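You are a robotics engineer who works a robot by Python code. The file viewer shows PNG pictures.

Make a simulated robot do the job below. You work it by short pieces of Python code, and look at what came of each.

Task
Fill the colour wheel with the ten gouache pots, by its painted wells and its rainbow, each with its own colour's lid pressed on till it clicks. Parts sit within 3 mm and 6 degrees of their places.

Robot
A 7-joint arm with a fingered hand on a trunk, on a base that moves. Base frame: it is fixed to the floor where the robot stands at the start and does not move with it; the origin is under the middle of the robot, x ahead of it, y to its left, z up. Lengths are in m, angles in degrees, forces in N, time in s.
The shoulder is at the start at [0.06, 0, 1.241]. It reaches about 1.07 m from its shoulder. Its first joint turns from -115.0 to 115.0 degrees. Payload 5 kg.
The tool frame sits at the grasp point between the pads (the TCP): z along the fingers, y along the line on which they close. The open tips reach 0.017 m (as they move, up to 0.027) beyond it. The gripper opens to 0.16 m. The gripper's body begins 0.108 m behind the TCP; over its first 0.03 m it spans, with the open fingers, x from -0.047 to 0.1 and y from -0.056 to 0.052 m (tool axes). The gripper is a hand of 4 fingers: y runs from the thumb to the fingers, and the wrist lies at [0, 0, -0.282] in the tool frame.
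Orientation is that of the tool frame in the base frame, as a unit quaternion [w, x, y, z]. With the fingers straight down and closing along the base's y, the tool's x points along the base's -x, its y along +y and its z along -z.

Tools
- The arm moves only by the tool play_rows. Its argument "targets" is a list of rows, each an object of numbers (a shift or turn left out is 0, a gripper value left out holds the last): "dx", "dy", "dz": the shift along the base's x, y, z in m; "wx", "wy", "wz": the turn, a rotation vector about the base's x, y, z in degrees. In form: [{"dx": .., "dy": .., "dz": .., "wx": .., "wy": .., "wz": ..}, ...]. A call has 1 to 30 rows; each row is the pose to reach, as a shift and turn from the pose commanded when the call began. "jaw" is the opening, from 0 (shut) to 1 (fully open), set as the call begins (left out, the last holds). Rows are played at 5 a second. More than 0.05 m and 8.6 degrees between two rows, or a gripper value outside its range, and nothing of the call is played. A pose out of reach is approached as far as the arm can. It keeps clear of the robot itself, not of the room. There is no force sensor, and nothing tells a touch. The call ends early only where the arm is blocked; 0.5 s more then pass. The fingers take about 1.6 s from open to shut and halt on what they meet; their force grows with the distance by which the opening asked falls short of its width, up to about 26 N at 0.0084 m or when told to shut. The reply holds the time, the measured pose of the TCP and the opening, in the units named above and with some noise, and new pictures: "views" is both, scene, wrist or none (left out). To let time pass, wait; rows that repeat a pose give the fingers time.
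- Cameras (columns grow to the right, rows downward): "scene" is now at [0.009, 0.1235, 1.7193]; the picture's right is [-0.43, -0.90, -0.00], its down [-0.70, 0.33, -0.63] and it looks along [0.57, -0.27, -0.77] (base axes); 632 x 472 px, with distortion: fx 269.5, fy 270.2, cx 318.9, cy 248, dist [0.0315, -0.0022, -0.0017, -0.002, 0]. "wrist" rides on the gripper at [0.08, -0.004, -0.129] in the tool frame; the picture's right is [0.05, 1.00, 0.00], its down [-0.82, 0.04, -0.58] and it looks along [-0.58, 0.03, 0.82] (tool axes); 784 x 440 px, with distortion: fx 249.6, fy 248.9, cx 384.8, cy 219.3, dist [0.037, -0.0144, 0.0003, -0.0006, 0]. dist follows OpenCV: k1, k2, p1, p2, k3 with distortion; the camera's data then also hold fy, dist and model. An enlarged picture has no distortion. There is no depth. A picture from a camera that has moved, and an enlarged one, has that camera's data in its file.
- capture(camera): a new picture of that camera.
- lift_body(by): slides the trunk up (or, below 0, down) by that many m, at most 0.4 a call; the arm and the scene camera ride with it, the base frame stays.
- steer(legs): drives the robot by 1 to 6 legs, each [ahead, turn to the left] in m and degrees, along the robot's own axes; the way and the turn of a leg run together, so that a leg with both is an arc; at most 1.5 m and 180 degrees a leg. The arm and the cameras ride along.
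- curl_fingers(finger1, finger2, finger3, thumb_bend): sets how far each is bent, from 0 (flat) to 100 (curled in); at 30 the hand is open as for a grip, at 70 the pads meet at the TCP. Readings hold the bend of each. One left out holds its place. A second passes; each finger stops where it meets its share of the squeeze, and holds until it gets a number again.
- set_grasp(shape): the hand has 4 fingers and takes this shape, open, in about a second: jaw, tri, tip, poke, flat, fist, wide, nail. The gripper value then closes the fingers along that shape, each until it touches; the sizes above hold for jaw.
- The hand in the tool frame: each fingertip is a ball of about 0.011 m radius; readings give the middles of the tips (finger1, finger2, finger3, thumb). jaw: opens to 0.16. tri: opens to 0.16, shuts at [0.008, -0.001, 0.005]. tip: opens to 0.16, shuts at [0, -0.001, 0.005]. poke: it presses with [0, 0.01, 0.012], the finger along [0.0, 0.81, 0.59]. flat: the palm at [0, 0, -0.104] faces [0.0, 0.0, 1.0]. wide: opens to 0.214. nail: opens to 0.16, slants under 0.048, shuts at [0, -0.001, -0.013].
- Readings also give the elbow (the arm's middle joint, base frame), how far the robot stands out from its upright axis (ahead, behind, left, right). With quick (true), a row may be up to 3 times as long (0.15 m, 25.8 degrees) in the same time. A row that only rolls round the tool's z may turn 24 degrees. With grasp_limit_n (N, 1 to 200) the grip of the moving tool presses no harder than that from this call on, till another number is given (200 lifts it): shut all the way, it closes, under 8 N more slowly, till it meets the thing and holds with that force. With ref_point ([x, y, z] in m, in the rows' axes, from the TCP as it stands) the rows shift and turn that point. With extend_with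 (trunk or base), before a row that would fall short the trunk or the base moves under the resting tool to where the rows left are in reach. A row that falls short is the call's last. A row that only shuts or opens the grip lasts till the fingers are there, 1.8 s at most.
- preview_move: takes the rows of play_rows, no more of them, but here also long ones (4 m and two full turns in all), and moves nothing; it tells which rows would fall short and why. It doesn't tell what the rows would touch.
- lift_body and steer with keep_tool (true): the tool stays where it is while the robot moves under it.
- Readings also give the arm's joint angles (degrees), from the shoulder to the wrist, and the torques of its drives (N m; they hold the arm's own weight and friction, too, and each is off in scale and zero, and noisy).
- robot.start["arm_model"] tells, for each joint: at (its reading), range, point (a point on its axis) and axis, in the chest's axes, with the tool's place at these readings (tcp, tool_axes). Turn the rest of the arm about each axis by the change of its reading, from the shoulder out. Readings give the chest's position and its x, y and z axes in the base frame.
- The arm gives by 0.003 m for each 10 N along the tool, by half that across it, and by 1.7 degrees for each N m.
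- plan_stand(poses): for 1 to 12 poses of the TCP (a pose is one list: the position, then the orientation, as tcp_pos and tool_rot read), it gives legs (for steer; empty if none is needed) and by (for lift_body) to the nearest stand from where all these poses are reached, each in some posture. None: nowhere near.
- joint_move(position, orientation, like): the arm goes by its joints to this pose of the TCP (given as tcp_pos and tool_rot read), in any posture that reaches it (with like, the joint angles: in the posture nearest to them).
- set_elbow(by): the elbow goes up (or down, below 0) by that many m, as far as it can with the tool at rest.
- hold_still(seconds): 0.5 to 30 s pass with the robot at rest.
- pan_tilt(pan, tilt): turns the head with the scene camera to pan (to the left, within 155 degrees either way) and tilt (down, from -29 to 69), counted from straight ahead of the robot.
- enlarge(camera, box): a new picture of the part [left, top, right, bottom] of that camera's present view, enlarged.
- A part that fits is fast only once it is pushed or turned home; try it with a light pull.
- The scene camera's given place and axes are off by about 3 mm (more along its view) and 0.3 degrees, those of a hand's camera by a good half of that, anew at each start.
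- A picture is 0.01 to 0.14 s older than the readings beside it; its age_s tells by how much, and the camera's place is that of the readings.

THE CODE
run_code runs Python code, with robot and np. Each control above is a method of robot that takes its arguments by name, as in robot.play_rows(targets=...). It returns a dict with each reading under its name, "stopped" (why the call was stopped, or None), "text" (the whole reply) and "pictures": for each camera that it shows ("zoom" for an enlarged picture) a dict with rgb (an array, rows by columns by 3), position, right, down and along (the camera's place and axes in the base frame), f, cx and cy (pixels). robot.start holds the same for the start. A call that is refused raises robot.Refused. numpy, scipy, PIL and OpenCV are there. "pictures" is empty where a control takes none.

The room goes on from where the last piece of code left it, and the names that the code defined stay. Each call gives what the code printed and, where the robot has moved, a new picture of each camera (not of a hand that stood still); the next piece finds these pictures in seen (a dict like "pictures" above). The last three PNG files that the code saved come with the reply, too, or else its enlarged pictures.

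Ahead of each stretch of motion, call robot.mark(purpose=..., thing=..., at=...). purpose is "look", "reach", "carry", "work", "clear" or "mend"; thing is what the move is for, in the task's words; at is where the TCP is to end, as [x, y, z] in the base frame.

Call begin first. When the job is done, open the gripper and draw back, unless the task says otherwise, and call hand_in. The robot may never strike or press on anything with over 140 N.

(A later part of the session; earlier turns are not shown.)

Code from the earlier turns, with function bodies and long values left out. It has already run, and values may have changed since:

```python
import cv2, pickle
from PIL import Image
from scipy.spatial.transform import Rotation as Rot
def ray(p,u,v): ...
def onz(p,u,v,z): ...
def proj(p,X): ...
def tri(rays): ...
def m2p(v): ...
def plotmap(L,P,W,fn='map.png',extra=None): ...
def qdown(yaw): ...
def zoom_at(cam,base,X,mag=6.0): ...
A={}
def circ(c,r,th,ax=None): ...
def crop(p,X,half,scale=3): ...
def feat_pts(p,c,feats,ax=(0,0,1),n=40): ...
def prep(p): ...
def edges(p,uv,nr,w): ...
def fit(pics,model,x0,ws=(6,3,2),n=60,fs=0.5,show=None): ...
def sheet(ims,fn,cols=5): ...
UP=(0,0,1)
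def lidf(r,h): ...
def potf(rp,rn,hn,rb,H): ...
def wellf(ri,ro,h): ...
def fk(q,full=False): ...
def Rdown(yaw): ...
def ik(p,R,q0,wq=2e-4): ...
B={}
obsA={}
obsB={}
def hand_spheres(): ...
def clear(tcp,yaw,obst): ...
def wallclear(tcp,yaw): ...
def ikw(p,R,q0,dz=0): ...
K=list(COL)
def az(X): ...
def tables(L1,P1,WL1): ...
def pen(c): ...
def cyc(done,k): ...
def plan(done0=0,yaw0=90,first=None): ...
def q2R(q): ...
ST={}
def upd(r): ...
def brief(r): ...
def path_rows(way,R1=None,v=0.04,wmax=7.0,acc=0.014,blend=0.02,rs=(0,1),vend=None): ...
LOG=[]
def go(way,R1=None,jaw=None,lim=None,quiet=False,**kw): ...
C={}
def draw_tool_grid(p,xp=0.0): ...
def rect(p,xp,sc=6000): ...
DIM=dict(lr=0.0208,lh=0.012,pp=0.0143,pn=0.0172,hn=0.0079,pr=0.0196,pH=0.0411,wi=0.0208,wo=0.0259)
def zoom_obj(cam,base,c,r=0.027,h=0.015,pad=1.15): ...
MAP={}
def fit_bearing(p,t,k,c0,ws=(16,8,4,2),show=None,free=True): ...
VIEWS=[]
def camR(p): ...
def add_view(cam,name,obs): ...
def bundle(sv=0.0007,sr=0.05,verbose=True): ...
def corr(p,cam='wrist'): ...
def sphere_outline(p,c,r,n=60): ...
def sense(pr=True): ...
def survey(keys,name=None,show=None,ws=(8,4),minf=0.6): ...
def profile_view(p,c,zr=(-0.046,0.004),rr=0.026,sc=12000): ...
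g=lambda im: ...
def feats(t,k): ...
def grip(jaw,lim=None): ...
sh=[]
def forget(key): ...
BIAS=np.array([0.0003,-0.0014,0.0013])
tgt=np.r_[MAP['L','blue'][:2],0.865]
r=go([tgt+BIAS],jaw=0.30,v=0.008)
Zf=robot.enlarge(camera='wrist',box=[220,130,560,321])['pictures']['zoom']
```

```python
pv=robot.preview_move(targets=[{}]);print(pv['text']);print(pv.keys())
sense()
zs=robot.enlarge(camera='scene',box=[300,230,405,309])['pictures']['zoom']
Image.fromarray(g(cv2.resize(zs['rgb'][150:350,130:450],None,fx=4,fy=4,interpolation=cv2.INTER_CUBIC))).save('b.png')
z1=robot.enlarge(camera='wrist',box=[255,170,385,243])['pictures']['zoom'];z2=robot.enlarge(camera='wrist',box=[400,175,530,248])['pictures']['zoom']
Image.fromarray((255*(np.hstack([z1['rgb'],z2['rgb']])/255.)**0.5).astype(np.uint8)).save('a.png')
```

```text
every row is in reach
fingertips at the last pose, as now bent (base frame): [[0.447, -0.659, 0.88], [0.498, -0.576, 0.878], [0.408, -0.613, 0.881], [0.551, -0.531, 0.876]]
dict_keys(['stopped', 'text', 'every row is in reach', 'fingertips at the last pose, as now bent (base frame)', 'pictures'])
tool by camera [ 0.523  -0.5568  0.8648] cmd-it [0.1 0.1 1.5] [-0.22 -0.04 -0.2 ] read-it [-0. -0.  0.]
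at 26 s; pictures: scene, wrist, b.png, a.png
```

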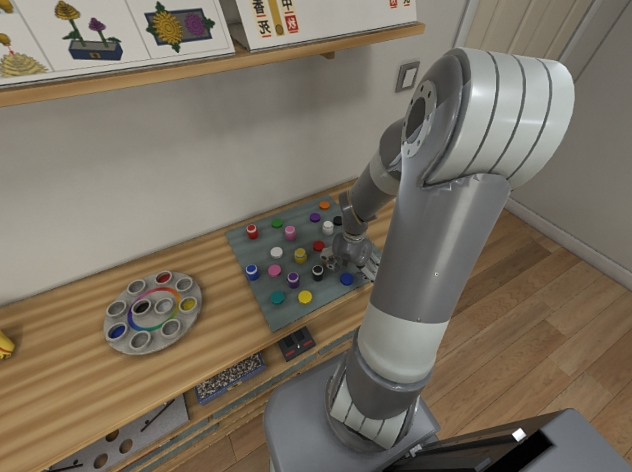

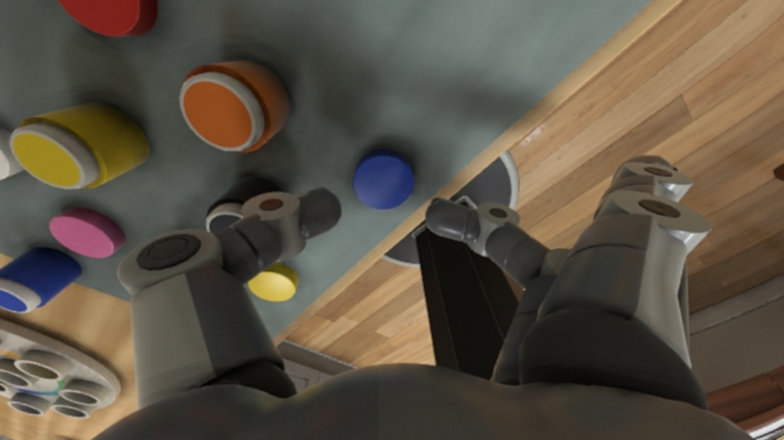

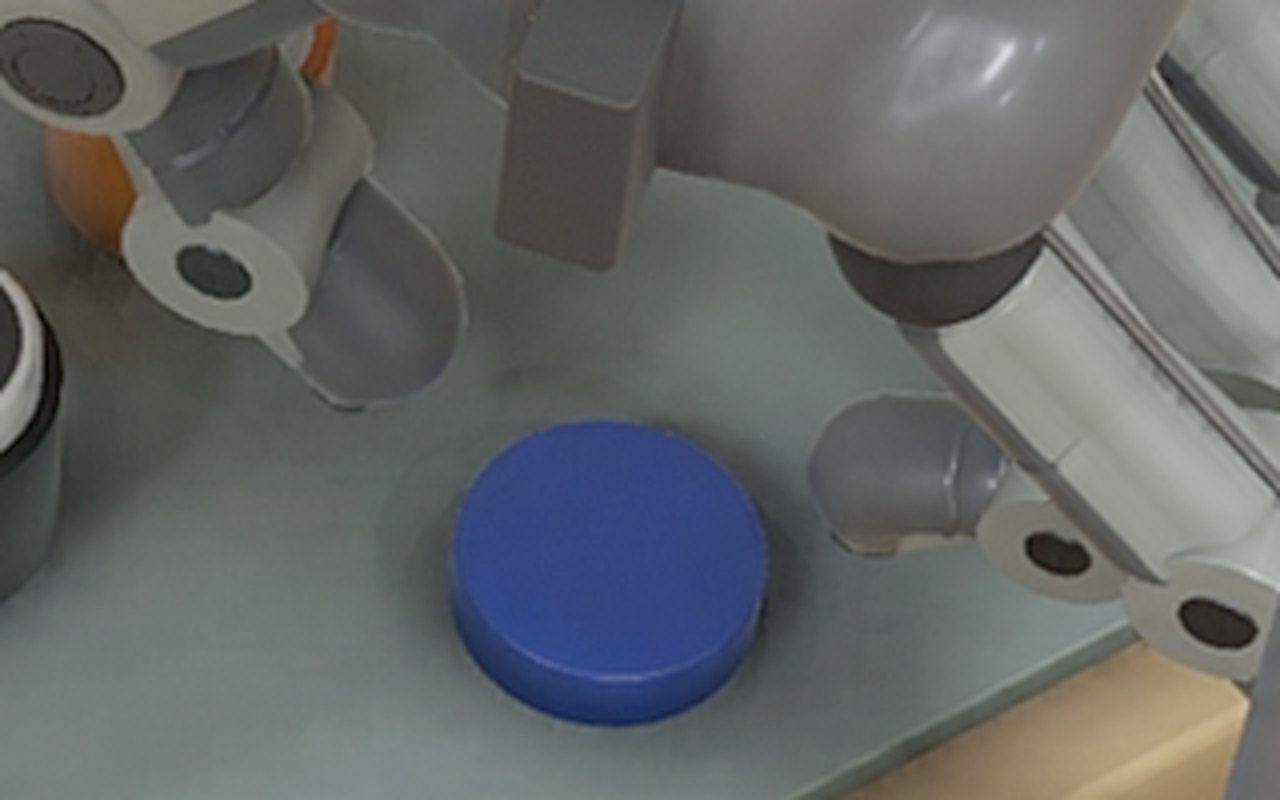

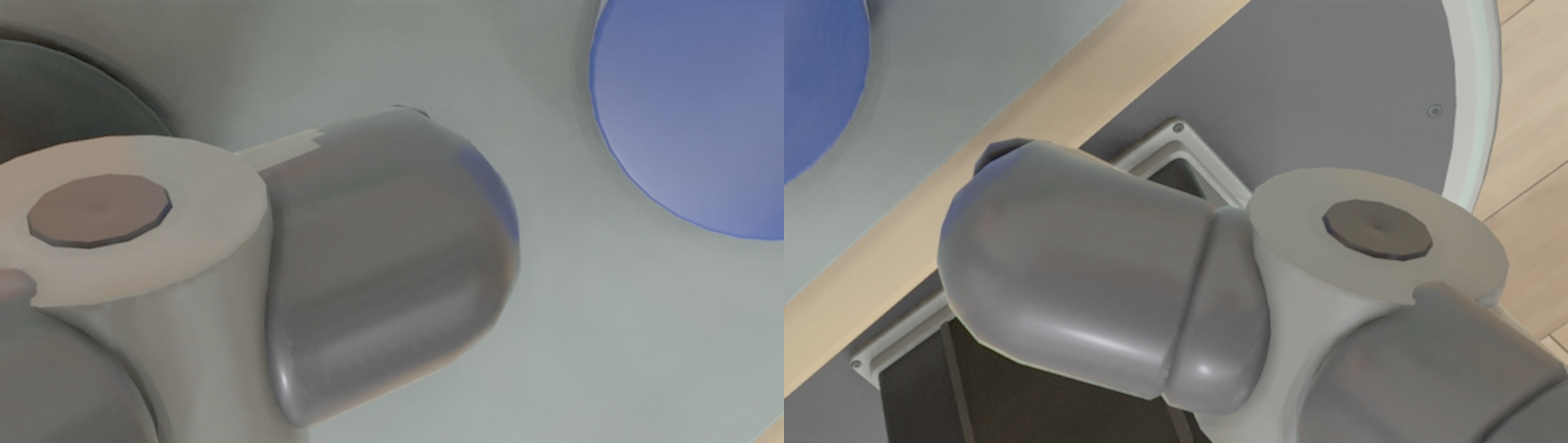

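```python
tp=ST['tp'];tR=ST['tR']
# camera pose of this stop, tied to the map by the parts in view
off=np.array([0.0007,-0.0007,-0.0005])
def shifted(p,d): q=dict(p);q['position']=np.array(p['position'])-d;return q
zsc=corr(zs,'scene');tpt=tp-off
for nm,(pw,uvw,uvs) in {'thumb nail':(z1,(412,106),(217,252)),'finger nail':(z2,(212,146),(342.5,287.5))}.items():
    pw=shifted(corr(pw),off);X,e=tri([ray(pw,*uvw),ray(zsc,*uvs)]);print(nm,(tR.T@(X-tpt)*1000).round(1),np.round(e,4))
    for p,uv in ((pw,uvw),(zsc,uvs)):
        o,d=ray(p,*uv);o=tR.T@(o-tpt);d=tR.T@d;print('    x=0:',((o-d*o[0]/d[0])*1000).round(1),'dir',d.round(2))
# visual hull slice in the plane x=0 from both cameras
ST['p']=tpt;ST['R']=tR
Zf2=shifted(corr(robot.enlarge(camera='wrist',box=[220,130,560,321])['pictures']['zoom']),off)
a=g(rect(Zf2,0.0));b=g(rect(zsc,0.0))
Image.fromarray(np.vstack([a[200:],b[200:]])).save('c.png')
```

```text
thumb nail [  1.  -39.5  16.1] [0.0001 0.0001]
    x=0: [  0. -40.  18.] dir [-0.47 -0.21  0.86]
    x=0: [  0.  -39.1  14.7] dir [ 0.55 -0.15  0.82]
finger nail [ 0.  31.   8.6] [0.0006 0.0006]
    x=0: [ 0.  31.7  8.9] dir [-0.49  0.22  0.84]
    x=0: [-0.  30.4  8.9] dir [ 0.56 -0.07  0.83]
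at 26 s; pictures: c.png
```

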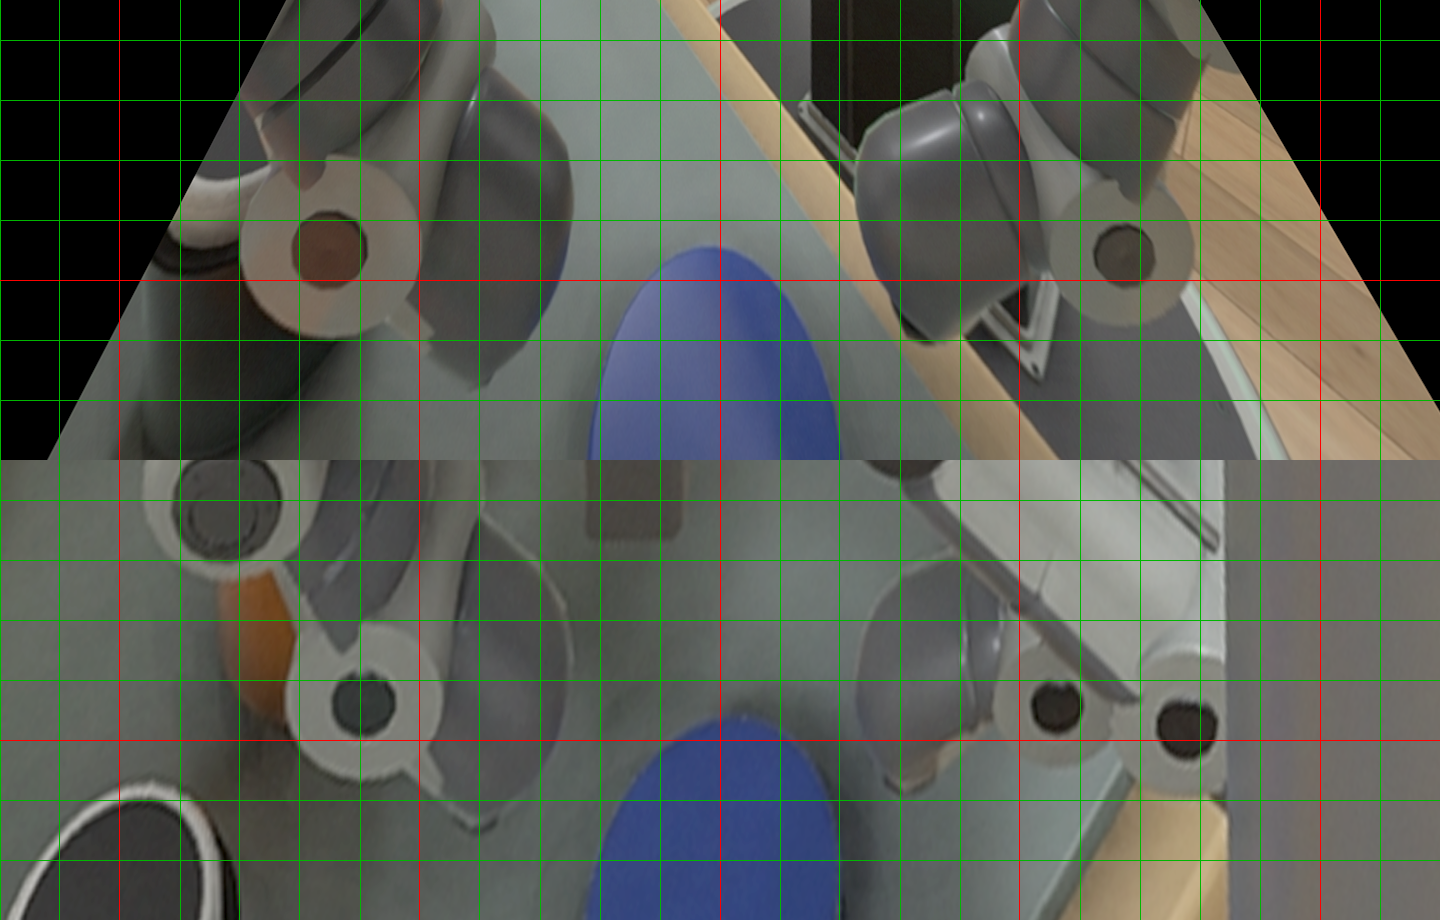

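```python
robot.mark(purpose='mend',thing='blue lid',at=[0.523,-0.555,0.90])
go([np.r_[MAP['L','blue'][:2],0.899]+BIAS],Rdown(124))
r=robot.set_grasp(shape='tip');upd(r)
tgt=np.r_[MAP['L','blue'][:2],0.858]
robot.mark(purpose='reach',thing='blue lid',at=[float(tgt[0]),float(tgt[1]),0.847])
rows,p1,R1=path_rows([tgt+BIAS],v=0.012)
rows=[{'dz':-0.001},{'dz':-0.002},{'dz':-0.004},{'dz':-0.006}]+[w for w in rows if w['dz']<-0.008]
r=robot.play_rows(targets=rows,jaw=0.325,grasp_limit_n=5);upd(r);ST['cp']=p1;LOG.append(r);brief(r);sense()
sh=[];survey([('L','blue'),('P','orange'),('P','yellow')],'w4',sh)
Image.fromarray(g(robot.enlarge(camera='wrist',box=[285,150,485,262])['pictures']['zoom']['rgb'])).save('a.png')
```

```text
t 26.8 tcp [0.5237, -0.5552, 0.8989] cmd-meas [-0.6 -1.5  1.4] rot [-0.15  0.21 -0.21] w 0.0489 tips [0.0, 0.0335, -0.0114] [-0.0003, -0.0374, -0.0152] q [53.6, 10.6, 28.7, 132.7, -19.5, 44.4, 113.2] stop None
t 29.8 tcp [0.5232, -0.556, 0.8573] cmd-meas [-0.1 -0.7  2. ] rot [-0.15  0.21 -0.21] w 0.0571 tips [0.0001, 0.0371, 0.0056] [-0.0004, -0.0458, 0.0046] q [50.6, 16.3, 25.8, 133.7, -22.6, 37.2, 119.6] stop None
tool by camera [ 0.5237 -0.5553  0.8573] cmd-it [-0.6 -1.4  2. ] [-0.12  0.07 -0.35] read-it [-0.5 -0.7  0. ]
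('L', 'blue') f 1212 diff [ 0.9  0.3 -1.3] 0.32 0.93
('P', 'orange') f 792 diff [ 0.8  0.5 -1.3] 0.04 1.0
('P', 'yellow') f 979 diff [ 0.8  0.7 -1.2] 0.06 1.0
at 30 s; pictures: scene, wrist, a.png
```

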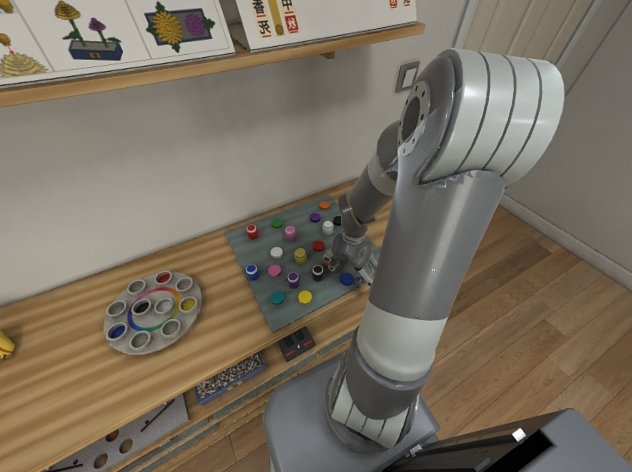

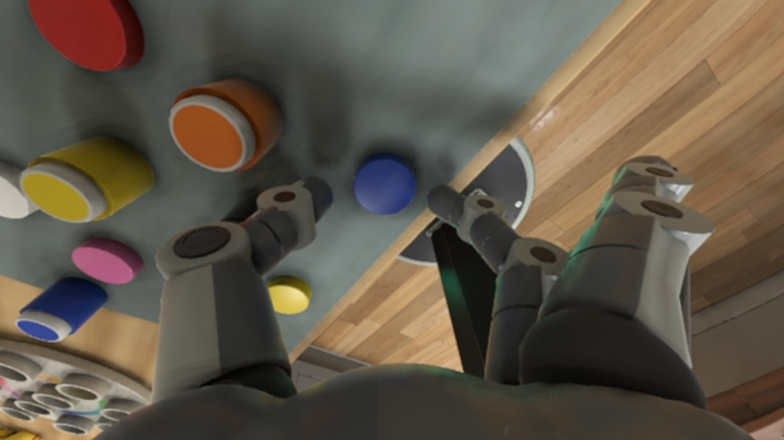

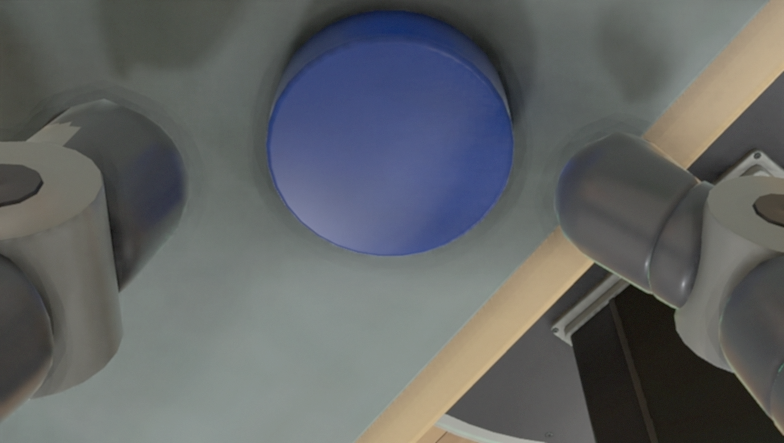

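```python
def locate(keys,show=None,pr=True,name=None):
    """true tool pose in the map's frame, from parts that have not been moved"""
    Wc=corr(ST['W']);ds=[];o={}
    for key in keys:
        t,k=key;p=zoom_obj('wrist',Wc,MAP[key],r=0.027 if t!='W' else 0.03,h=0.012);pc=corr(p)
        try: x,e,f=fit_bearing(pc,t,k,MAP[key],ws=(14,7,4),show=show)
        except Exception as ex: continue
        if f>0.75 and e<0.5 and np.linalg.norm(x-MAP[key])<0.005:
            ds.append(x-MAP[key]);o[key]=(p,np.array(p['position'])+camR(p)@(camR(pc).T@(x-pc['position'])))
        elif pr: print('  skip',key,((x-MAP[key])*1000).round(1),round(e,2),round(f,2))
    d=np.mean(ds,0);ST['off']=d;ST['true']=ST['tp']-d
    if name: add_view('wrist',name,o)
    if pr: print('true',ST['true'].round(4),'cmd-true',((ST['cp']-ST['true'])*1000).round(1),'spread',(np.std(ds,0)*1000).round(2),len(ds))
    return ST['true']
def look(fa='a.png',fb='b.png'):
    Image.fromarray(g(robot.enlarge(camera='wrist',box=[285,140,485,252])['pictures']['zoom']['rgb'])).save(fa)
    if fb:
        s=robot.capture(camera='scene')['pictures']['scene'];ST['S']=s
        z=zoom_at('scene',corr(s,'scene'),ST['tp']-[0,0,0.015]);ST['Z']=z
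        Image.fromarray(g(crop(corr(z,'scene'),ST['tp']-[0,0,0.015],130,3))).save(fb)
locate([('L','blue'),('P','orange'),('P','yellow')])
want=np.r_[MAP['L','blue'][:2],0.8466]-Rdown(124)@[0,-0.0005,0]
go([ST['cp']+want-ST['true']],vend=(0.005,0.005));sense();locate([('P','orange'),('P','yellow')])
grip(0,lim=6);sense();locate([('P','orange'),('P','yellow')]);print(ST['r']['fingertips'],ST['r']['bend'])
look()
```

```text
true [ 0.5229 -0.5558  0.8586] cmd-true [ 0.3 -0.9  0.7] spread [0.05 0.13 0.06] 3
t 30.9 tcp [0.5219, -0.5554, 0.847] cmd-meas [ 0.8 -1.   0.3] rot [-0.15  0.21 -0.21] w 0.0528 tips [-0.0007, 0.0369, 0.0063] [0.0002, -0.039, 0.0043] q [49.7, 17.9, 24.7, 134.1, -23.5, 35.1, 121.3] stop None
tool by camera [ 0.5223 -0.5554  0.8468] cmd-it [ 0.4 -1.   0.6] [-0.22  0.09 -0.39] read-it [-0.4  0.   0.2]
true [ 0.522  -0.5562  0.8464] cmd-true [ 0.7 -0.2  0.9] spread [0.05 0.04 0.16] 2
t 31.6 tcp [0.5218, -0.5554, 0.8473] cmd-meas [ 0.9 -1.   0. ] rot [-0.05  0.15 -0.21] w 0.0393 tips [-0.0004, 0.0312, 0.0058] [0.0004, -0.032, 0.004] q [49.6, 17.9, 24.7, 134.1, -23.5, 35.1, 121.4] stop None
tool by camera [ 0.5222 -0.5554  0.847 ] cmd-it [ 0.4 -1.1  0.3] [-0.19  0.1  -0.38] read-it [-0.4 -0.   0.3]
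true [ 0.5219 -0.556   0.8466] cmd-true [ 0.8 -0.4  0.7] spread [0.05 0.03 0.18] 2
[[0.0295, 0.1213, -0.0124], [-0.0004, 0.0312, 0.0058], [-0.0308, 0.1244, -0.015], [0.0004, -0.032, 0.004]] [3.0, 60.0, 2.0, 61.0]
at 32 s; pictures: scene, wrist, a.png, b.png
```

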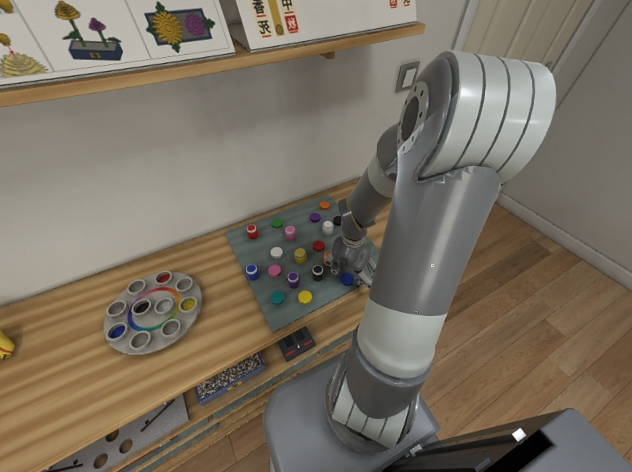

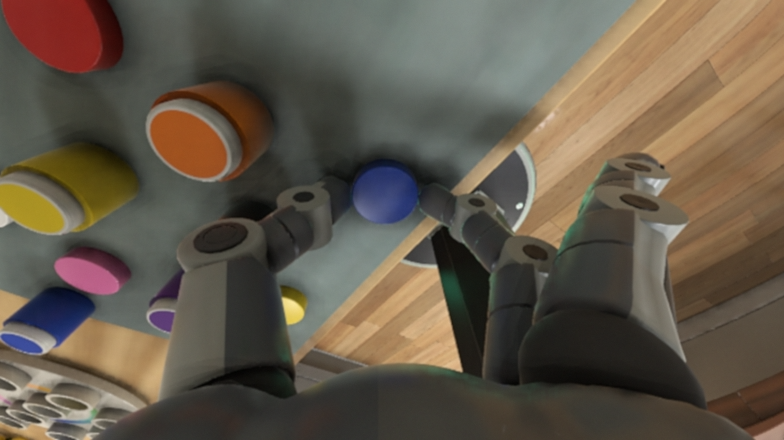

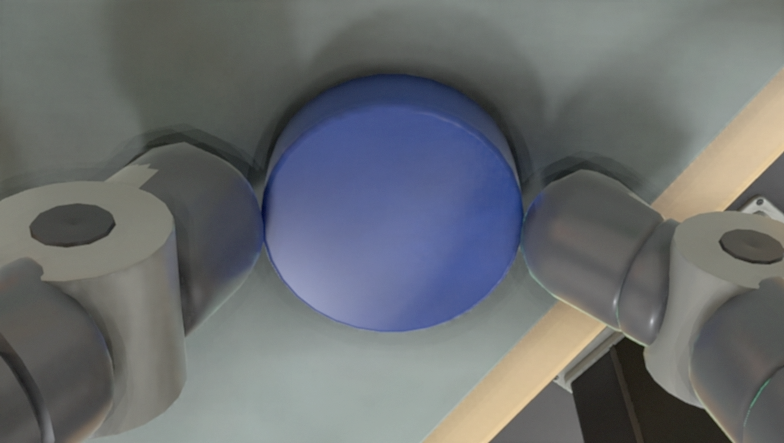

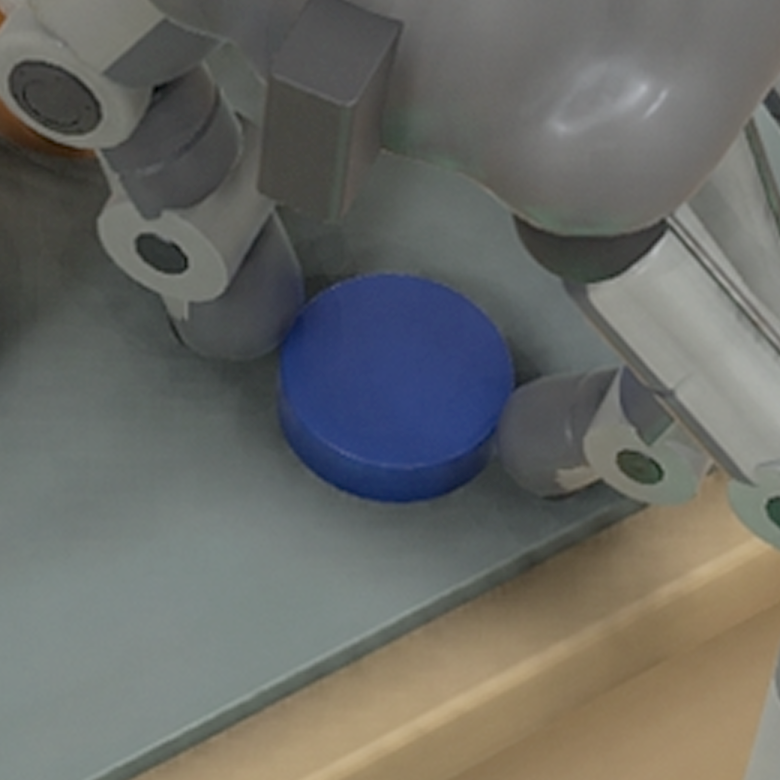

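```python
HELD=[('arc',0,0.0207,102,258),('arc',-0.0118,0.021,-75,75),('arc',-0.0003,0.0207,-60,60)]
def held_lid(c_tool=None,show=None,F=None,tilt=True,ws=(20,10,5,3),pr=True):
    """lid's top centre in the tool frame, and its tilt"""
    Wc=corr(ST['W']);c_tool=ST.get('lid',np.array([0,0,0.0075])) if c_tool is None else np.array(c_tool)
    c0=ST['tp']+ST['tR']@c_tool;p=corr(zoom_obj('wrist',Wc,c0,r=0.026,h=0.014,pad=1.1));ST['lz']=p
    F0=(F or HELD)[:2]
    x,e,f=fit([p],lambda x,i:(x,F0,UP),c0,ws=ws,n=90,show=None if tilt else show);ax=np.array(UP,float)
    ct=ST['tR'].T@(x-ST['tp']);s='level fit %s e %.2f f %.2f'%((ct*1000).round(1),e,f)
    if tilt:
        y,e,f=fit([p],lambda y,i:(y[:3],F0,(y[3]*30,y[4]*30,1)),[*x,0,0],ws=(5,3),n=90,show=show);ax=np.array([y[3]*30,y[4]*30,1])
        ct2=ST['tR'].T@(y[:3]-ST['tp']);at=ST['tR'].T@ax
        s+=' | tilt fit %s axis leans to tool x,y %s e %.2f f %.2f'%((ct2*1000).round(1),np.degrees(at[:2]).round(1),e,f);ST['lid2']=(ct2,at)
    if pr: print(s)
    ST['lid']=ct;return ct
sh=[];held_lid(show=sh)
robot.mark(purpose='carry',thing='blue lid',at=[float(MAP['P','blue'][0]),float(MAP['P','blue'][1]),0.881])
go([ST['cp']+[0,0,0.02]],v=0.01,acc=0.006);sense();locate([('P','orange'),('P','yellow')]);held_lid(show=sh);sheet(sh,'f.png');look()
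```

```text
level fit [0.1 0.1 8. ] e 0.24 f 1.00 | tilt fit [0.1 0.2 7.9] axis leans to tool x,y [-0.8  0.4] e 0.21 f 1.00
t 32.9 tcp [0.5228, -0.5551, 0.8656] cmd-meas [-0.1 -1.3  1.7] rot [-0.15  0.21 -0.21] w 0.0373 tips [-0.0007, 0.0285, 0.006] [-0.0001, -0.0313, 0.0041] q [50.7, 15.0, 25.8, 133.7, -21.6, 38.5, 118.0] stop None
tool by camera [ 0.5224 -0.5567  0.8638] cmd-it [0.3 0.3 3.6] [-0.15  0.11 -0.29] read-it [0.4 1.6 1.8]
true [ 0.5221 -0.556   0.8661] cmd-true [ 0.6 -0.5  1.2] spread [0.03 0.05 0.11] 2
level fit [0.1 0.  8.2] e 0.19 f 0.95 | tilt fit [ 0.1 -0.1  8. ] axis leans to tool x,y [-0.5 -0.6] e 0.17 f 0.99
at 33 s; pictures: scene, wrist, f.png, a.png, b.png
```

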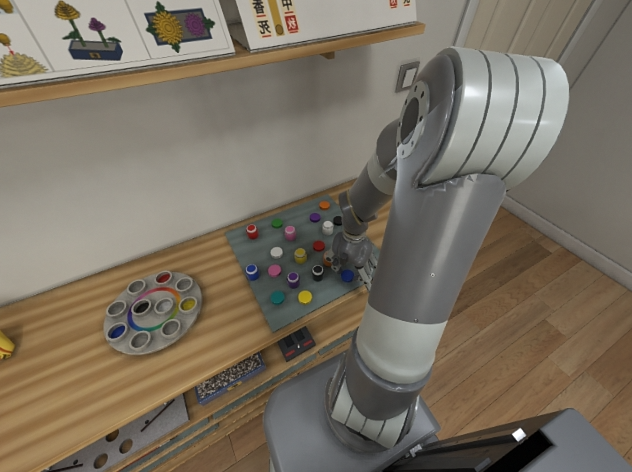

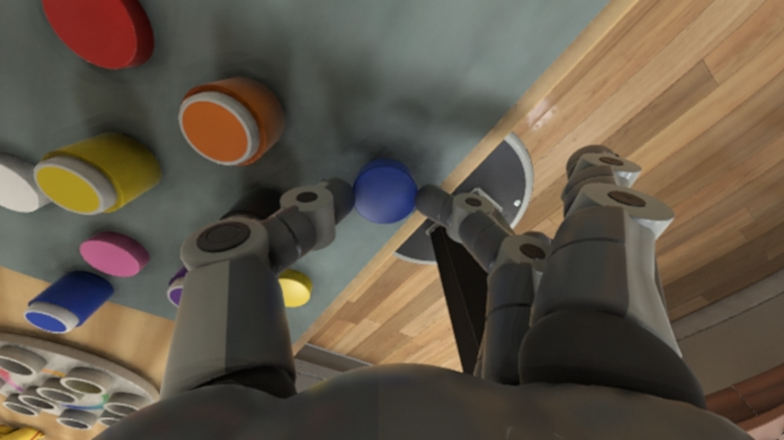

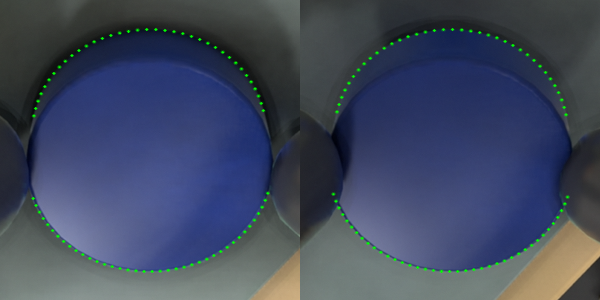

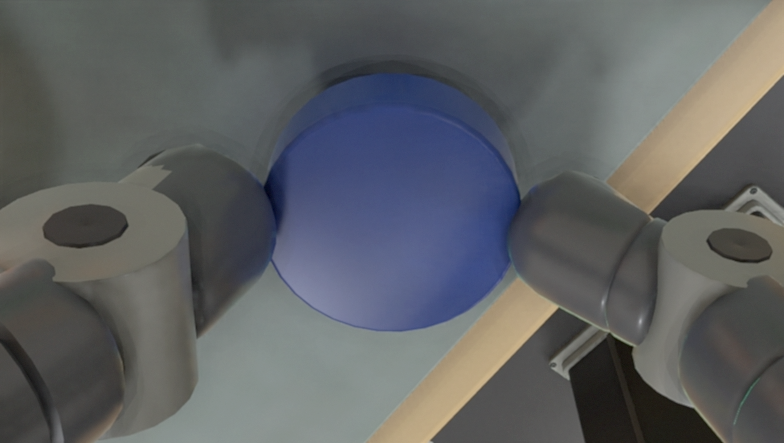

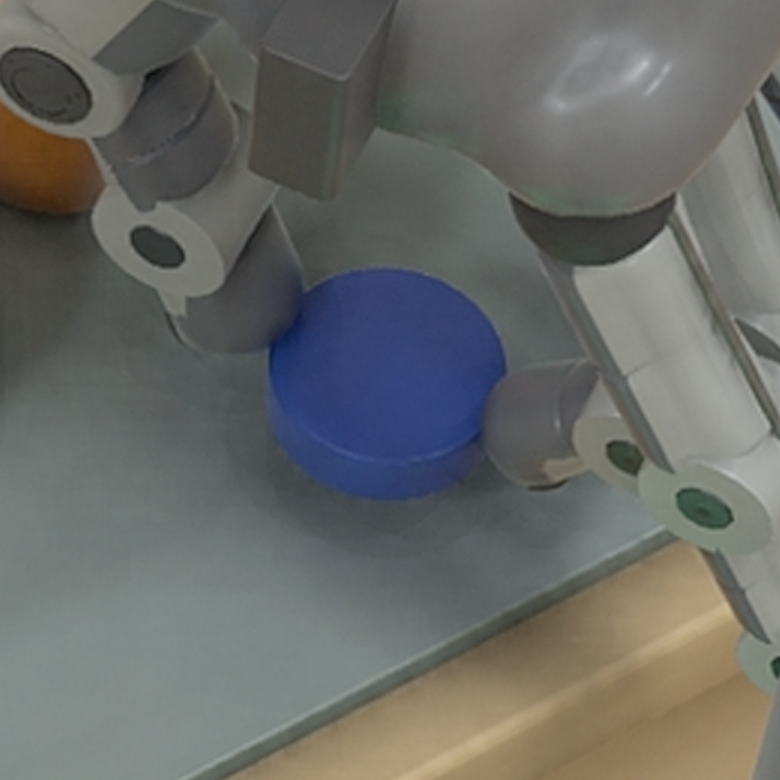

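```python
print(ST['r']['fingertips'],ST['r']['bend'])
r=robot.hold_still(seconds=1.0);upd(r);brief(r);print(r['fingertips'],r['bend']);sense();held_lid();look(fb=None)
```

```text
[[0.03, 0.1081, -0.0023], [-0.0007, 0.0285, 0.006], [-0.0307, 0.1026, 0.0021], [-0.0001, -0.0313, 0.0041]] [15.0, 61.0, 18.0, 61.0]
t 33.9 tcp [0.5228, -0.5549, 0.8655] cmd-meas [-0.1 -1.5  1.8] rot [-0.15  0.21 -0.21] w 0.0373 tips [-0.0007, 0.0285, 0.006] [-0.0001, -0.0313, 0.0041] q [50.7, 15.1, 25.8, 133.7, -21.6, 38.4, 118.0] stop None
[[0.0299, 0.1009, 0.0022], [-0.0007, 0.0285, 0.006], [-0.0302, 0.1023, 0.0036], [-0.0001, -0.0313, 0.0041]] [22.0, 61.0, 19.0, 61.0]
tool by camera [ 0.5223 -0.5566  0.8636] cmd-it [0.3 0.2 3.7] [-0.16  0.1  -0.3 ] read-it [0.5 1.7 1.9]
level fit [0.2 0.  8.1] e 0.20 f 0.96 | tilt fit [ 0.2 -0.   8. ] axis leans to tool x,y [-0.5 -0.6] e 0.17 f 0.99
at 34 s; pictures: scene, wrist, a.png
```

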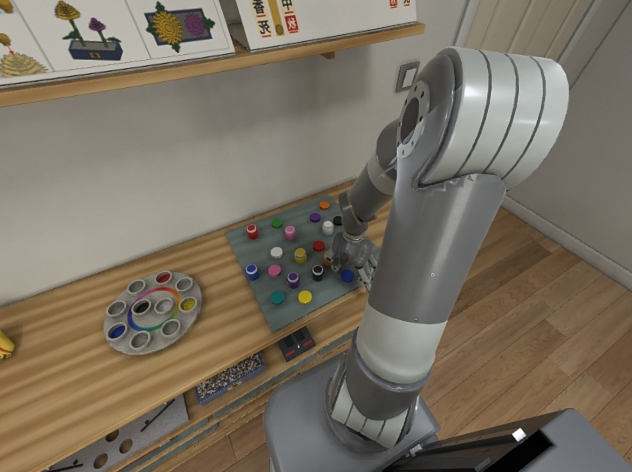

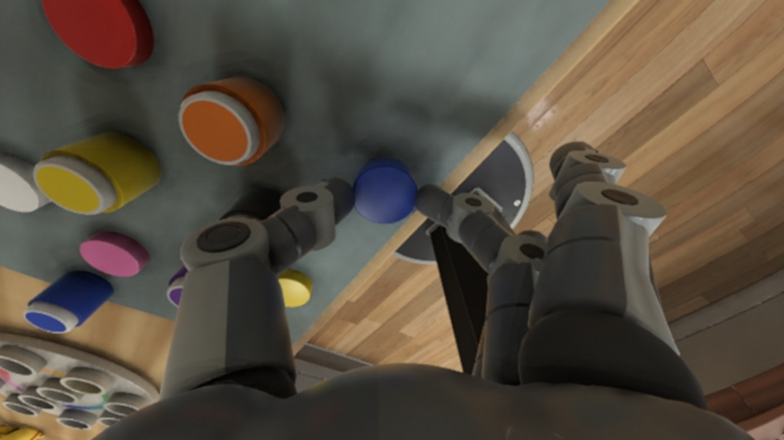

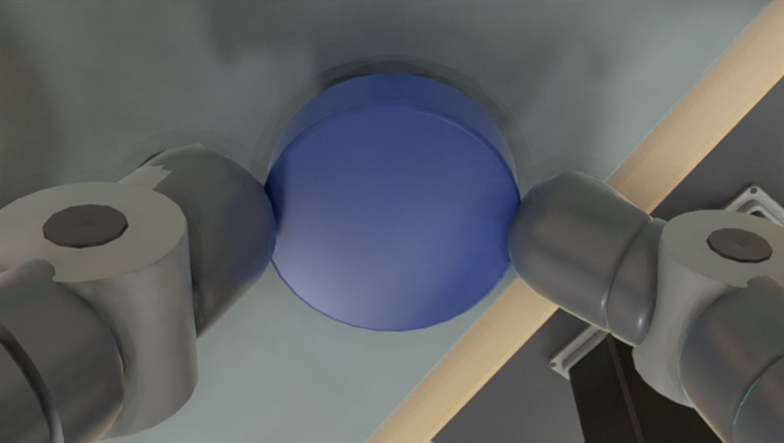

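```python
BIAS=np.array([0.0004,-0.0008,0.001])
def tcp_for(top,R): return np.array(top,float)-R@ST['lid']
R=Rdown(140);P=MAP['P','blue']
hov=tcp_for(P+[0,0,0.012+0.008],R)
robot.mark(purpose='carry',thing='blue lid',at=[float(v) for v in hov])
c=ST['cp']
go([[c[0],c[1],0.915],np.r_[hov[:2]+BIAS[:2],0.915],hov+BIAS],R,blend=[(0.02,0.03),(0.05,0.012)],rs=(0.1,0.9));print(ST['r']['fingertips'],ST['r']['bend'])
sense();sh=[];held_lid(show=sh)
Wc=corr(ST['W'])
def visible(key,margin=15):
    t,k=key;th=np.linspace(0,2*np.pi,12);Wc=corr(ST['W'])
    X=circ(MAP[key],0.021,th);
    if ((X-Wc['position'])@Wc['along']).min()<0.05: return None
    uv=proj(Wc,X);return uv if (uv[:,0].min()>5 and uv[:,0].max()<779 and uv[:,1].min()>5 and uv[:,1].max()<435) else None
print([(k,visible(k).mean(0).round()) for k in MAP if visible(k) is not None])
look()
```

```text
t 37.2 tcp [0.6798, -0.2925, 0.8976] cmd-meas [-0.6 -1.7  0.8] rot [-0.22  0.08 -0.12] w 0.0371 tips [-0.0007, 0.0285, 0.006] [0.0002, -0.0302, 0.0032] q [18.8, 27.8, 36.6, 112.0, -36.7, 55.0, 143.4] stop None
[[0.0299, 0.1009, 0.0022], [-0.0007, 0.0285, 0.006], [-0.0302, 0.1023, 0.0036], [0.0002, -0.0302, 0.0032]] [22.0, 61.0, 19.0, 61.0]
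tool by camera [ 0.6802 -0.2912  0.8969] cmd-it [-1.  -3.   1.5] [-0.16  0.02 -0.12] read-it [-0.4 -1.3  0.7]
level fit [0.2 0.1 8.5] e 0.37 f 0.89 | tilt fit [ 0.2 -0.2  8.2] axis leans to tool x,y [-0.8 -1.8] e 0.20 f 0.97
[(('W', 'red'), array([ 82., 235.])), (('W', 'orange'), array([175., 246.])), (('L', 'yellow'), array([590., 219.])), (('W', 'yellow'), array([245., 289.])), (('W', 'green'), array([254., 329.])), (('L', 'teal'), array([492., 232.])), (('W', 'teal'), array([216., 349.])), (('P', 'blue'), array([387., 180.])), (('W', 'blue'), array([153., 344.])), (('P', 'purple'), array([583., 190.])), (('W', 'purple'), array([ 87., 315.])), (('L', 'pink'), array([476., 127.])), (('W', 'pink'), array([ 50., 270.])), (('P', 'black'), array([728., 134.])), (('W', 'black'), array([138., 307.])), (('W', 'white'), array([187., 299.]))]
at 37 s; pictures: scene, wrist, a.png, b.png
```

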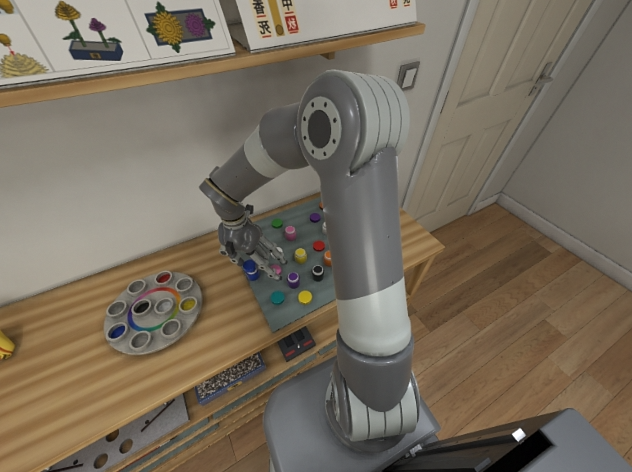

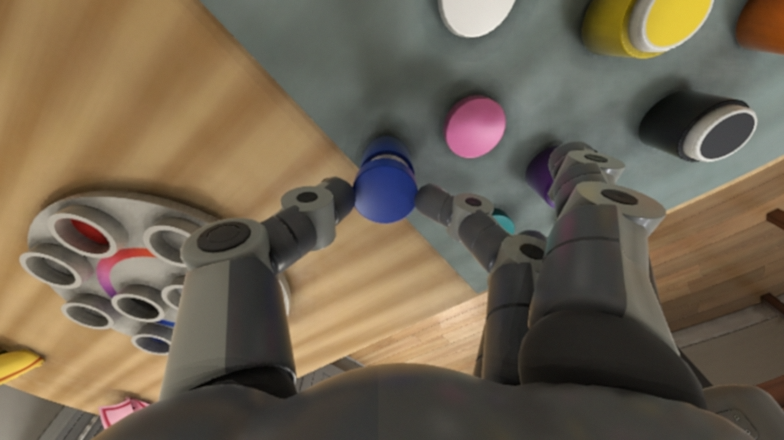

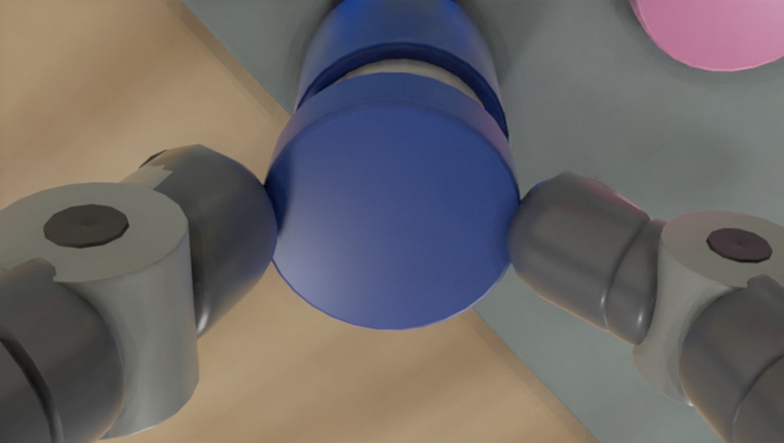

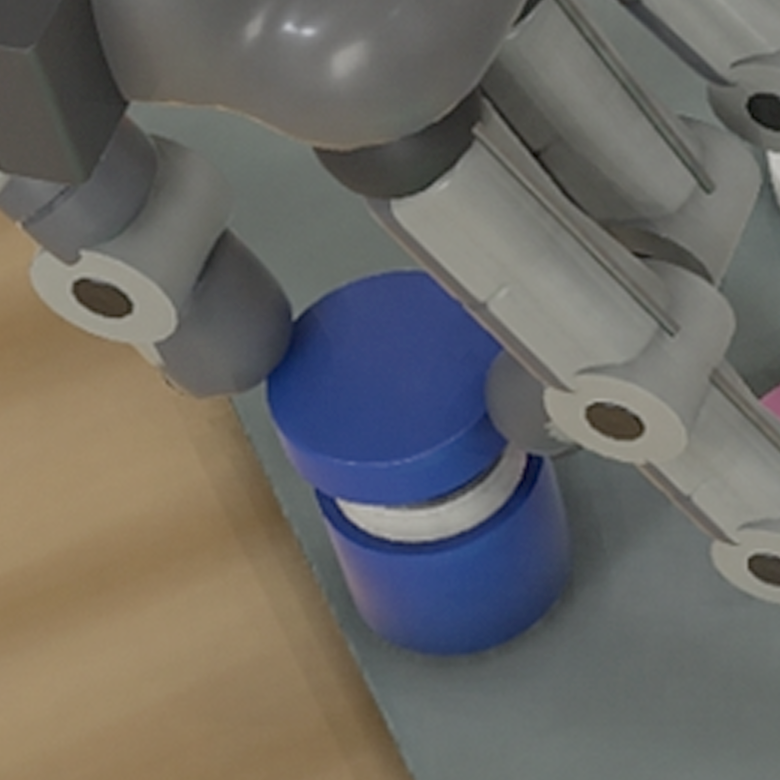

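```python
sh=[]
locate([('L','pink'),('P','black'),('W','red'),('W','pink'),('W','purple'),('W','black')],show=sh,name='w5')
bundle()
sh=[]
locate([('L','pink'),('P','black'),('W','red'),('W','pink'),('W','purple'),('W','black')],show=sh)
POTB=[('arc',-0.0082,0.017,-45,45),('arc',-0.0405,0.0199,-75,75),('side',-0.022,-0.037,0.02,6)]
def pot_under(k,show=None,F=POTB,c=None):
    Wc=shifted(corr(ST['W']),ST['off']);c=MAP['P',k] if c is None else c
    p=shifted(corr(zoom_obj('wrist',Wc,c,r=0.024,h=0.045,pad=1.05)),ST['off'])
    x,e,f=fit([p],lambda x,i:((x[0],x[1],c[2]),F,UP),c[:2],ws=(8,4,3),n=90,show=show);print('pot under lid: diff',((x-c[:2])*1000).round(2),round(e,2),round(f,2));return np.r_[x,c[2]]
pb=pot_under('blue',sh);held_lid(show=sh)
lidw=ST['true']+ST['tR']@ST['lid'];print('lid - pot (wrist)',((lidw-pb)*1000).round(2))
z=corr(ST['Z'],'scene')
x,e,f=fit([z],lambda x,i:((x[0],x[1],MAP['P','blue'][2]),[('arc',-0.0082,0.017,-60,60),('arc',-0.0405,0.0199,-75,75),('side',-0.015,-0.037,0.02,6)],UP),MAP['P','blue'][:2],ws=(4,2),show=sh)
y,e2,f2=fit([z],lambda x,i:((x[0],x[1],lidw[2]),[('arc',0,0.0207,180,250),('arc',-0.0118,0.021,-70,30)],UP),lidw[:2],ws=(4,2),show=sh)
print('lid - pot (scene)',((y-x)*1000).round(2),e,f,e2,f2)
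sheet(sh,'f.png')
```

```text
skip ('W', 'red') [ 1.7  8.4 -4. ] 0.26 1.0
  skip ('W', 'pink') [ 1.6 10.  -4. ] 0.17 1.0
  skip ('W', 'purple') [ 0.3 11.6 -4.1] 0.17 1.0
  skip ('W', 'black') [-0.4 10.1 -4. ] 0.18 1.0
true [ 0.6798 -0.2918  0.8974] cmd-true [-0.6 -2.4  1.1] spread [0.09 0.32 0.01] 2
z [0.8385 0.8689 0.8485] sd [0.0021 0.0021 0.0021] scale [-0.0032  0.0027 -0.    ] [0.0023 0.0022 0.02  ] xy sd [0.0009 0.0009]
scene [ 2.1 -1.  -1.5] [-0.05  0.31  0.14] sd [1.2 1.6 2. ] [0.06 0.08 0.08]
wrist [-0.6 -0.   1.3] [-0.04  0.16  0.13] sd [0.8 1.3 1.8] [0.05 0.06 0.08]
w1 6 rms 0.75 max 2.0 [ 0.6 -0.4 -0.2] [ 0.02 -0.01 -0.01]
w0 6 rms 0.45 max 1.1 [-0.   0.   0.1] [-0.03 -0.03  0.03]
s0 29 rms 0.38 max 1.7 [-0.2  0.2 -0.3] [-0.01 -0.   -0.01]
s1 21 rms 0.39 max 1.1 [ 0.3 -0.5  0.1] [0.02 0.   0.01]
s2 22 rms 0.38 max 1.1 [-0.1  0.2  0.2] [-0.01 -0.   -0.01]
w2 3 rms 0.81 max 1.7 [ 0.5  0.8 -0.8] [ 0.02 -0.01 -0.01]
w3 6 rms 0.63 max 1.7 [-0.6  0.2  0.4] [-0.08  0.03  0.05]
w4 3 rms 0.75 max 1.7 [-0.2 -0.1  0.7] [ 0.01  0.   -0.03]
w5 2 rms 0.68 max 1.4 [-0.3 -0.5 -0.3] [-0.02 -0.   -0.03]
  skip ('W', 'red') [ 1.2  7.7 -3.9] 0.21 1.0
  skip ('W', 'pink') [ 1.1  9.2 -3.8] 0.17 1.0
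  skip ('W', 'purple') [-0.3 11.  -3.9] 0.15 1.0
  skip ('W', 'black') [-0.8  9.4 -3.9] 0.2 1.0
true [ 0.6802 -0.2914  0.8971] cmd-true [-1.  -2.8  1.4] spread [0.09 0.25 0.01] 2
pot under lid: diff [0.05 0.43] 0.21 0.99
level fit [0.2 0.3 8.7] e 0.38 f 0.89 | tilt fit [0.2 0.  8.4] axis leans to tool x,y [-0.9 -1.7] e 0.18 f 0.96
lid - pot (wrist) [ 0.86  1.06 19.51]
lid - pot (scene) [0.35 0.71] 0.19416019932753903 0.9642857142857143 0.4140510965198696 0.7037037037037037
at 37 s; pictures: f.png
```

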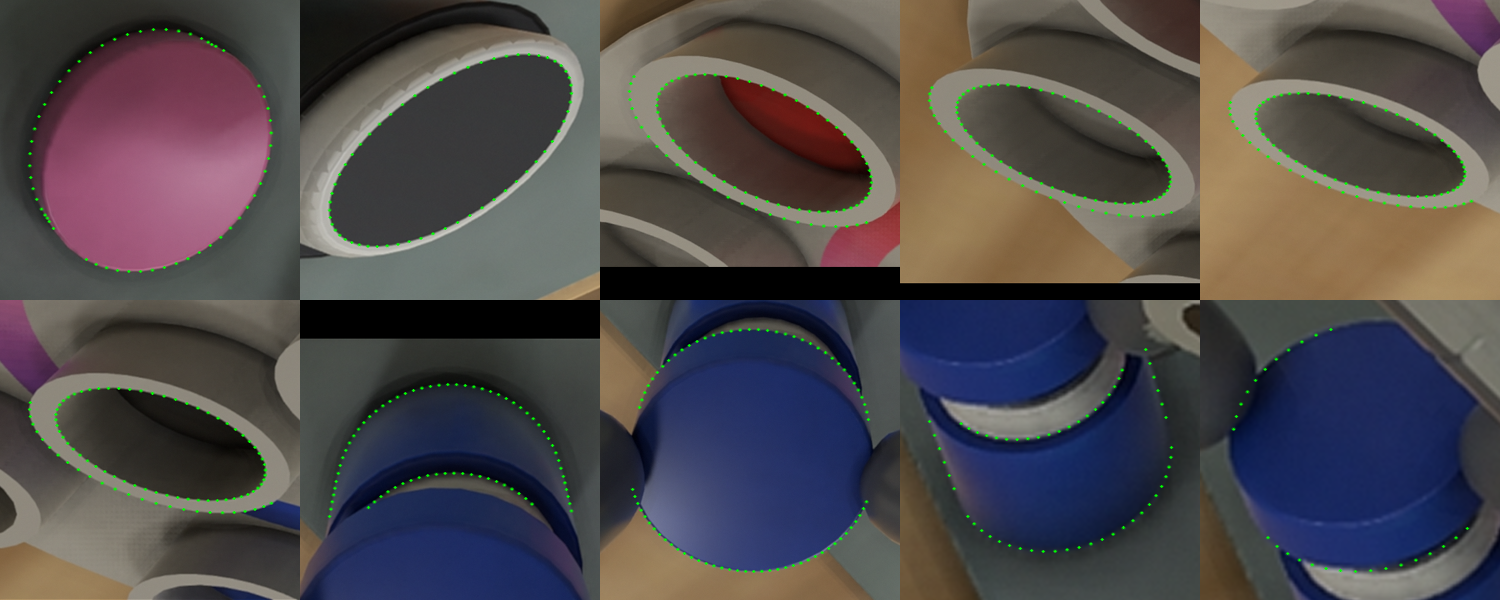

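```python
for v in VIEWS:
    if v['name'] in('w1','w2') and not v.get('fixed'):
        for k,(x,f) in list(v['obs'].items()): v['obs'][k]=(x*(0.01447/0.0143 if k[0]=='P' else 1.002),f)
        v['fixed']=True
DIM.update(wi=0.0205,wo=0.0255)
for nm,V,O in (('s0',A,obsA),('s1',B,obsB),('s2',C,None)):
    v=[w for w in VIEWS if w['name']==nm][0]
    for k in K:
        key=('W',k);p=V[key] if key in V else V['W'];pc=dict(p);pc['position'],Rf=v['fit'];pc['right'],pc['down'],pc['along']=Rf.T
        x,e,f=fit_bearing(pc,'W',k,MAP[key],ws=(3,2),free=False)
        if e<0.4 and f>0.85: v['obs'][key]=(Rf.T@(x-pc['position']),p['f'])
LM=[('L','pink'),('P','black'),('W','red'),('W','pink'),('W','purple'),('W','black')]
locate(LM,name='w5');bundle();locate(LM)
pb=pot_under('blue');held_lid()
ct,at=ST['lid2'];ct=(ct+ST['lid'])/2;axw=ST['tR']@at;axw/=np.linalg.norm(axw)
dR=Rot.from_rotvec(0.6*np.cross(axw,UP)).as_matrix()
bot_tool=ct-0.012*ST['tR'].T@(0.4*np.array(UP)+0.6*axw)
want=np.r_[(pb[:2]+MAP['P','blue'][:2])/2,MAP['P','blue'][2]-0.0082]-dR@ST['tR']@bot_tool
d=want-ST['true'];print('move',(d*1000).round(2),Rot.from_matrix(dR).as_rotvec(degrees=True).round(2))
robot.mark(purpose='carry',thing='blue lid',at=[float(v) for v in want])
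c=ST['cp'];go([c+[d[0],d[1],-0.004],c+d],dR@ST['cR'],v=0.005,acc=0.004,blend=0.003,rs=(0,0.4));print(ST['r']['joint torques'],LOG[-2]['joint torques'])
sense();sh=[];locate(LM[:2],show=sh);held_lid(show=sh);pb=pot_under('blue',sh,F=[('arc',-0.0405,0.0199,-75,75),('side',-0.028,-0.037,0.02,4)])
print('lid - pot',((ST['true']+ST['tR']@ST['lid']-pb)*1000).round(2));sheet(sh,'f.png');look()
```

```text
true [ 0.6802 -0.2919  0.8969] cmd-true [-1.  -2.4  1.6] spread [0.11 0.37 0.15] 6
z [0.8385 0.8689 0.8487] sd [0.0021 0.0021 0.0021] scale [-0.0039 -0.0026 -0.0009] [0.0022 0.0021 0.0053] xy sd [0.0009 0.0009]
scene [ 2.  -0.7 -1.6] [-0.03  0.32  0.14] sd [1.1 1.6 2. ] [0.05 0.07 0.07]
wrist [-0.5 -0.   1.1] [-0.03  0.16  0.14] sd [0.8 1.3 1.8] [0.05 0.06 0.07]
w1 6 rms 0.41 max 1.0 [ 0.5 -0.4  0. ] [-0.    0.01 -0.  ]
w0 6 rms 0.44 max 1.1 [-0.   0.   0.2] [-0.03 -0.03  0.03]
s0 29 rms 0.4 max 1.7 [-0.3  0.2 -0.3] [-0.01 -0.   -0.01]
s1 29 rms 0.34 max 1.2 [ 0.3 -0.5  0.1] [0.02 0.   0.01]
s2 29 rms 0.36 max 1.1 [-0.   0.2  0.3] [-0.01 -0.   -0.01]
w2 3 rms 0.22 max 0.3 [ 0.4  0.6 -0.5] [-0.02  0.01 -0.01]
w3 6 rms 0.4 max 0.8 [-0.5  0.3  0.1] [-0.05  0.03  0.05]
w4 3 rms 0.32 max 0.6 [-0.1  0.   0.4] [ 0.02 -0.   -0.03]
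w5 6 rms 0.28 max 0.7 [-0.2 -0.5 -0.3] [ 0.   -0.02 -0.04]
true [ 0.6802 -0.2918  0.8969] cmd-true [-1.  -2.4  1.6] spread [0.08 0.37 0.08] 6
pot under lid: diff [ 0.09 -0.11] 0.22 0.99
level fit [0.3 0.3 8.6] e 0.36 f 0.90 | tilt fit [0.3 0.1 8.3] axis leans to tool x,y [-0.8 -1.7] e 0.19 f 0.97
move [ -1.    -1.31 -15.74] [ 1.02 -0.27  0.  ]
t 38.5 tcp [0.6792, -0.2939, 0.8821] cmd-meas [-1.  -1.6  0.6] rot [-0.06 -0.24 -0.12] w 0.0371 tips [-0.0007, 0.0285, 0.006] [0.0002, -0.0302, 0.0032] q [19.1, 29.1, 36.1, 112.8, -36.2, 52.3, 143.7] stop None
[0.13, -18.49, 3.99, -12.07, -0.17, -0.02, 0.09] [2.11, -18.66, 3.81, -12.88, -0.17, 0.01, 0.03]
tool by camera [ 0.6783 -0.2932  0.8811] cmd-it [-0.1 -2.3  1.6] [-0.24 -0.27 -0.12] read-it [ 0.9 -0.7  1. ]
true [ 0.6792 -0.2932  0.8824] cmd-true [-1.  -2.4  0.3] spread [0.19 0.32 0.16] 2
level fit [0.3 0.2 8.6] e 0.29 f 0.84 | tilt fit [0.3 0.2 8.4] axis leans to tool x,y [-1.6 -1. ] e 0.26 f 0.87
pot under lid: diff [-0.03  0.31] 0.22 1.0
lid - pot [ 0.02 -0.37  4.93]
at 38 s; pictures: scene, wrist, f.png, a.png, b.png
```

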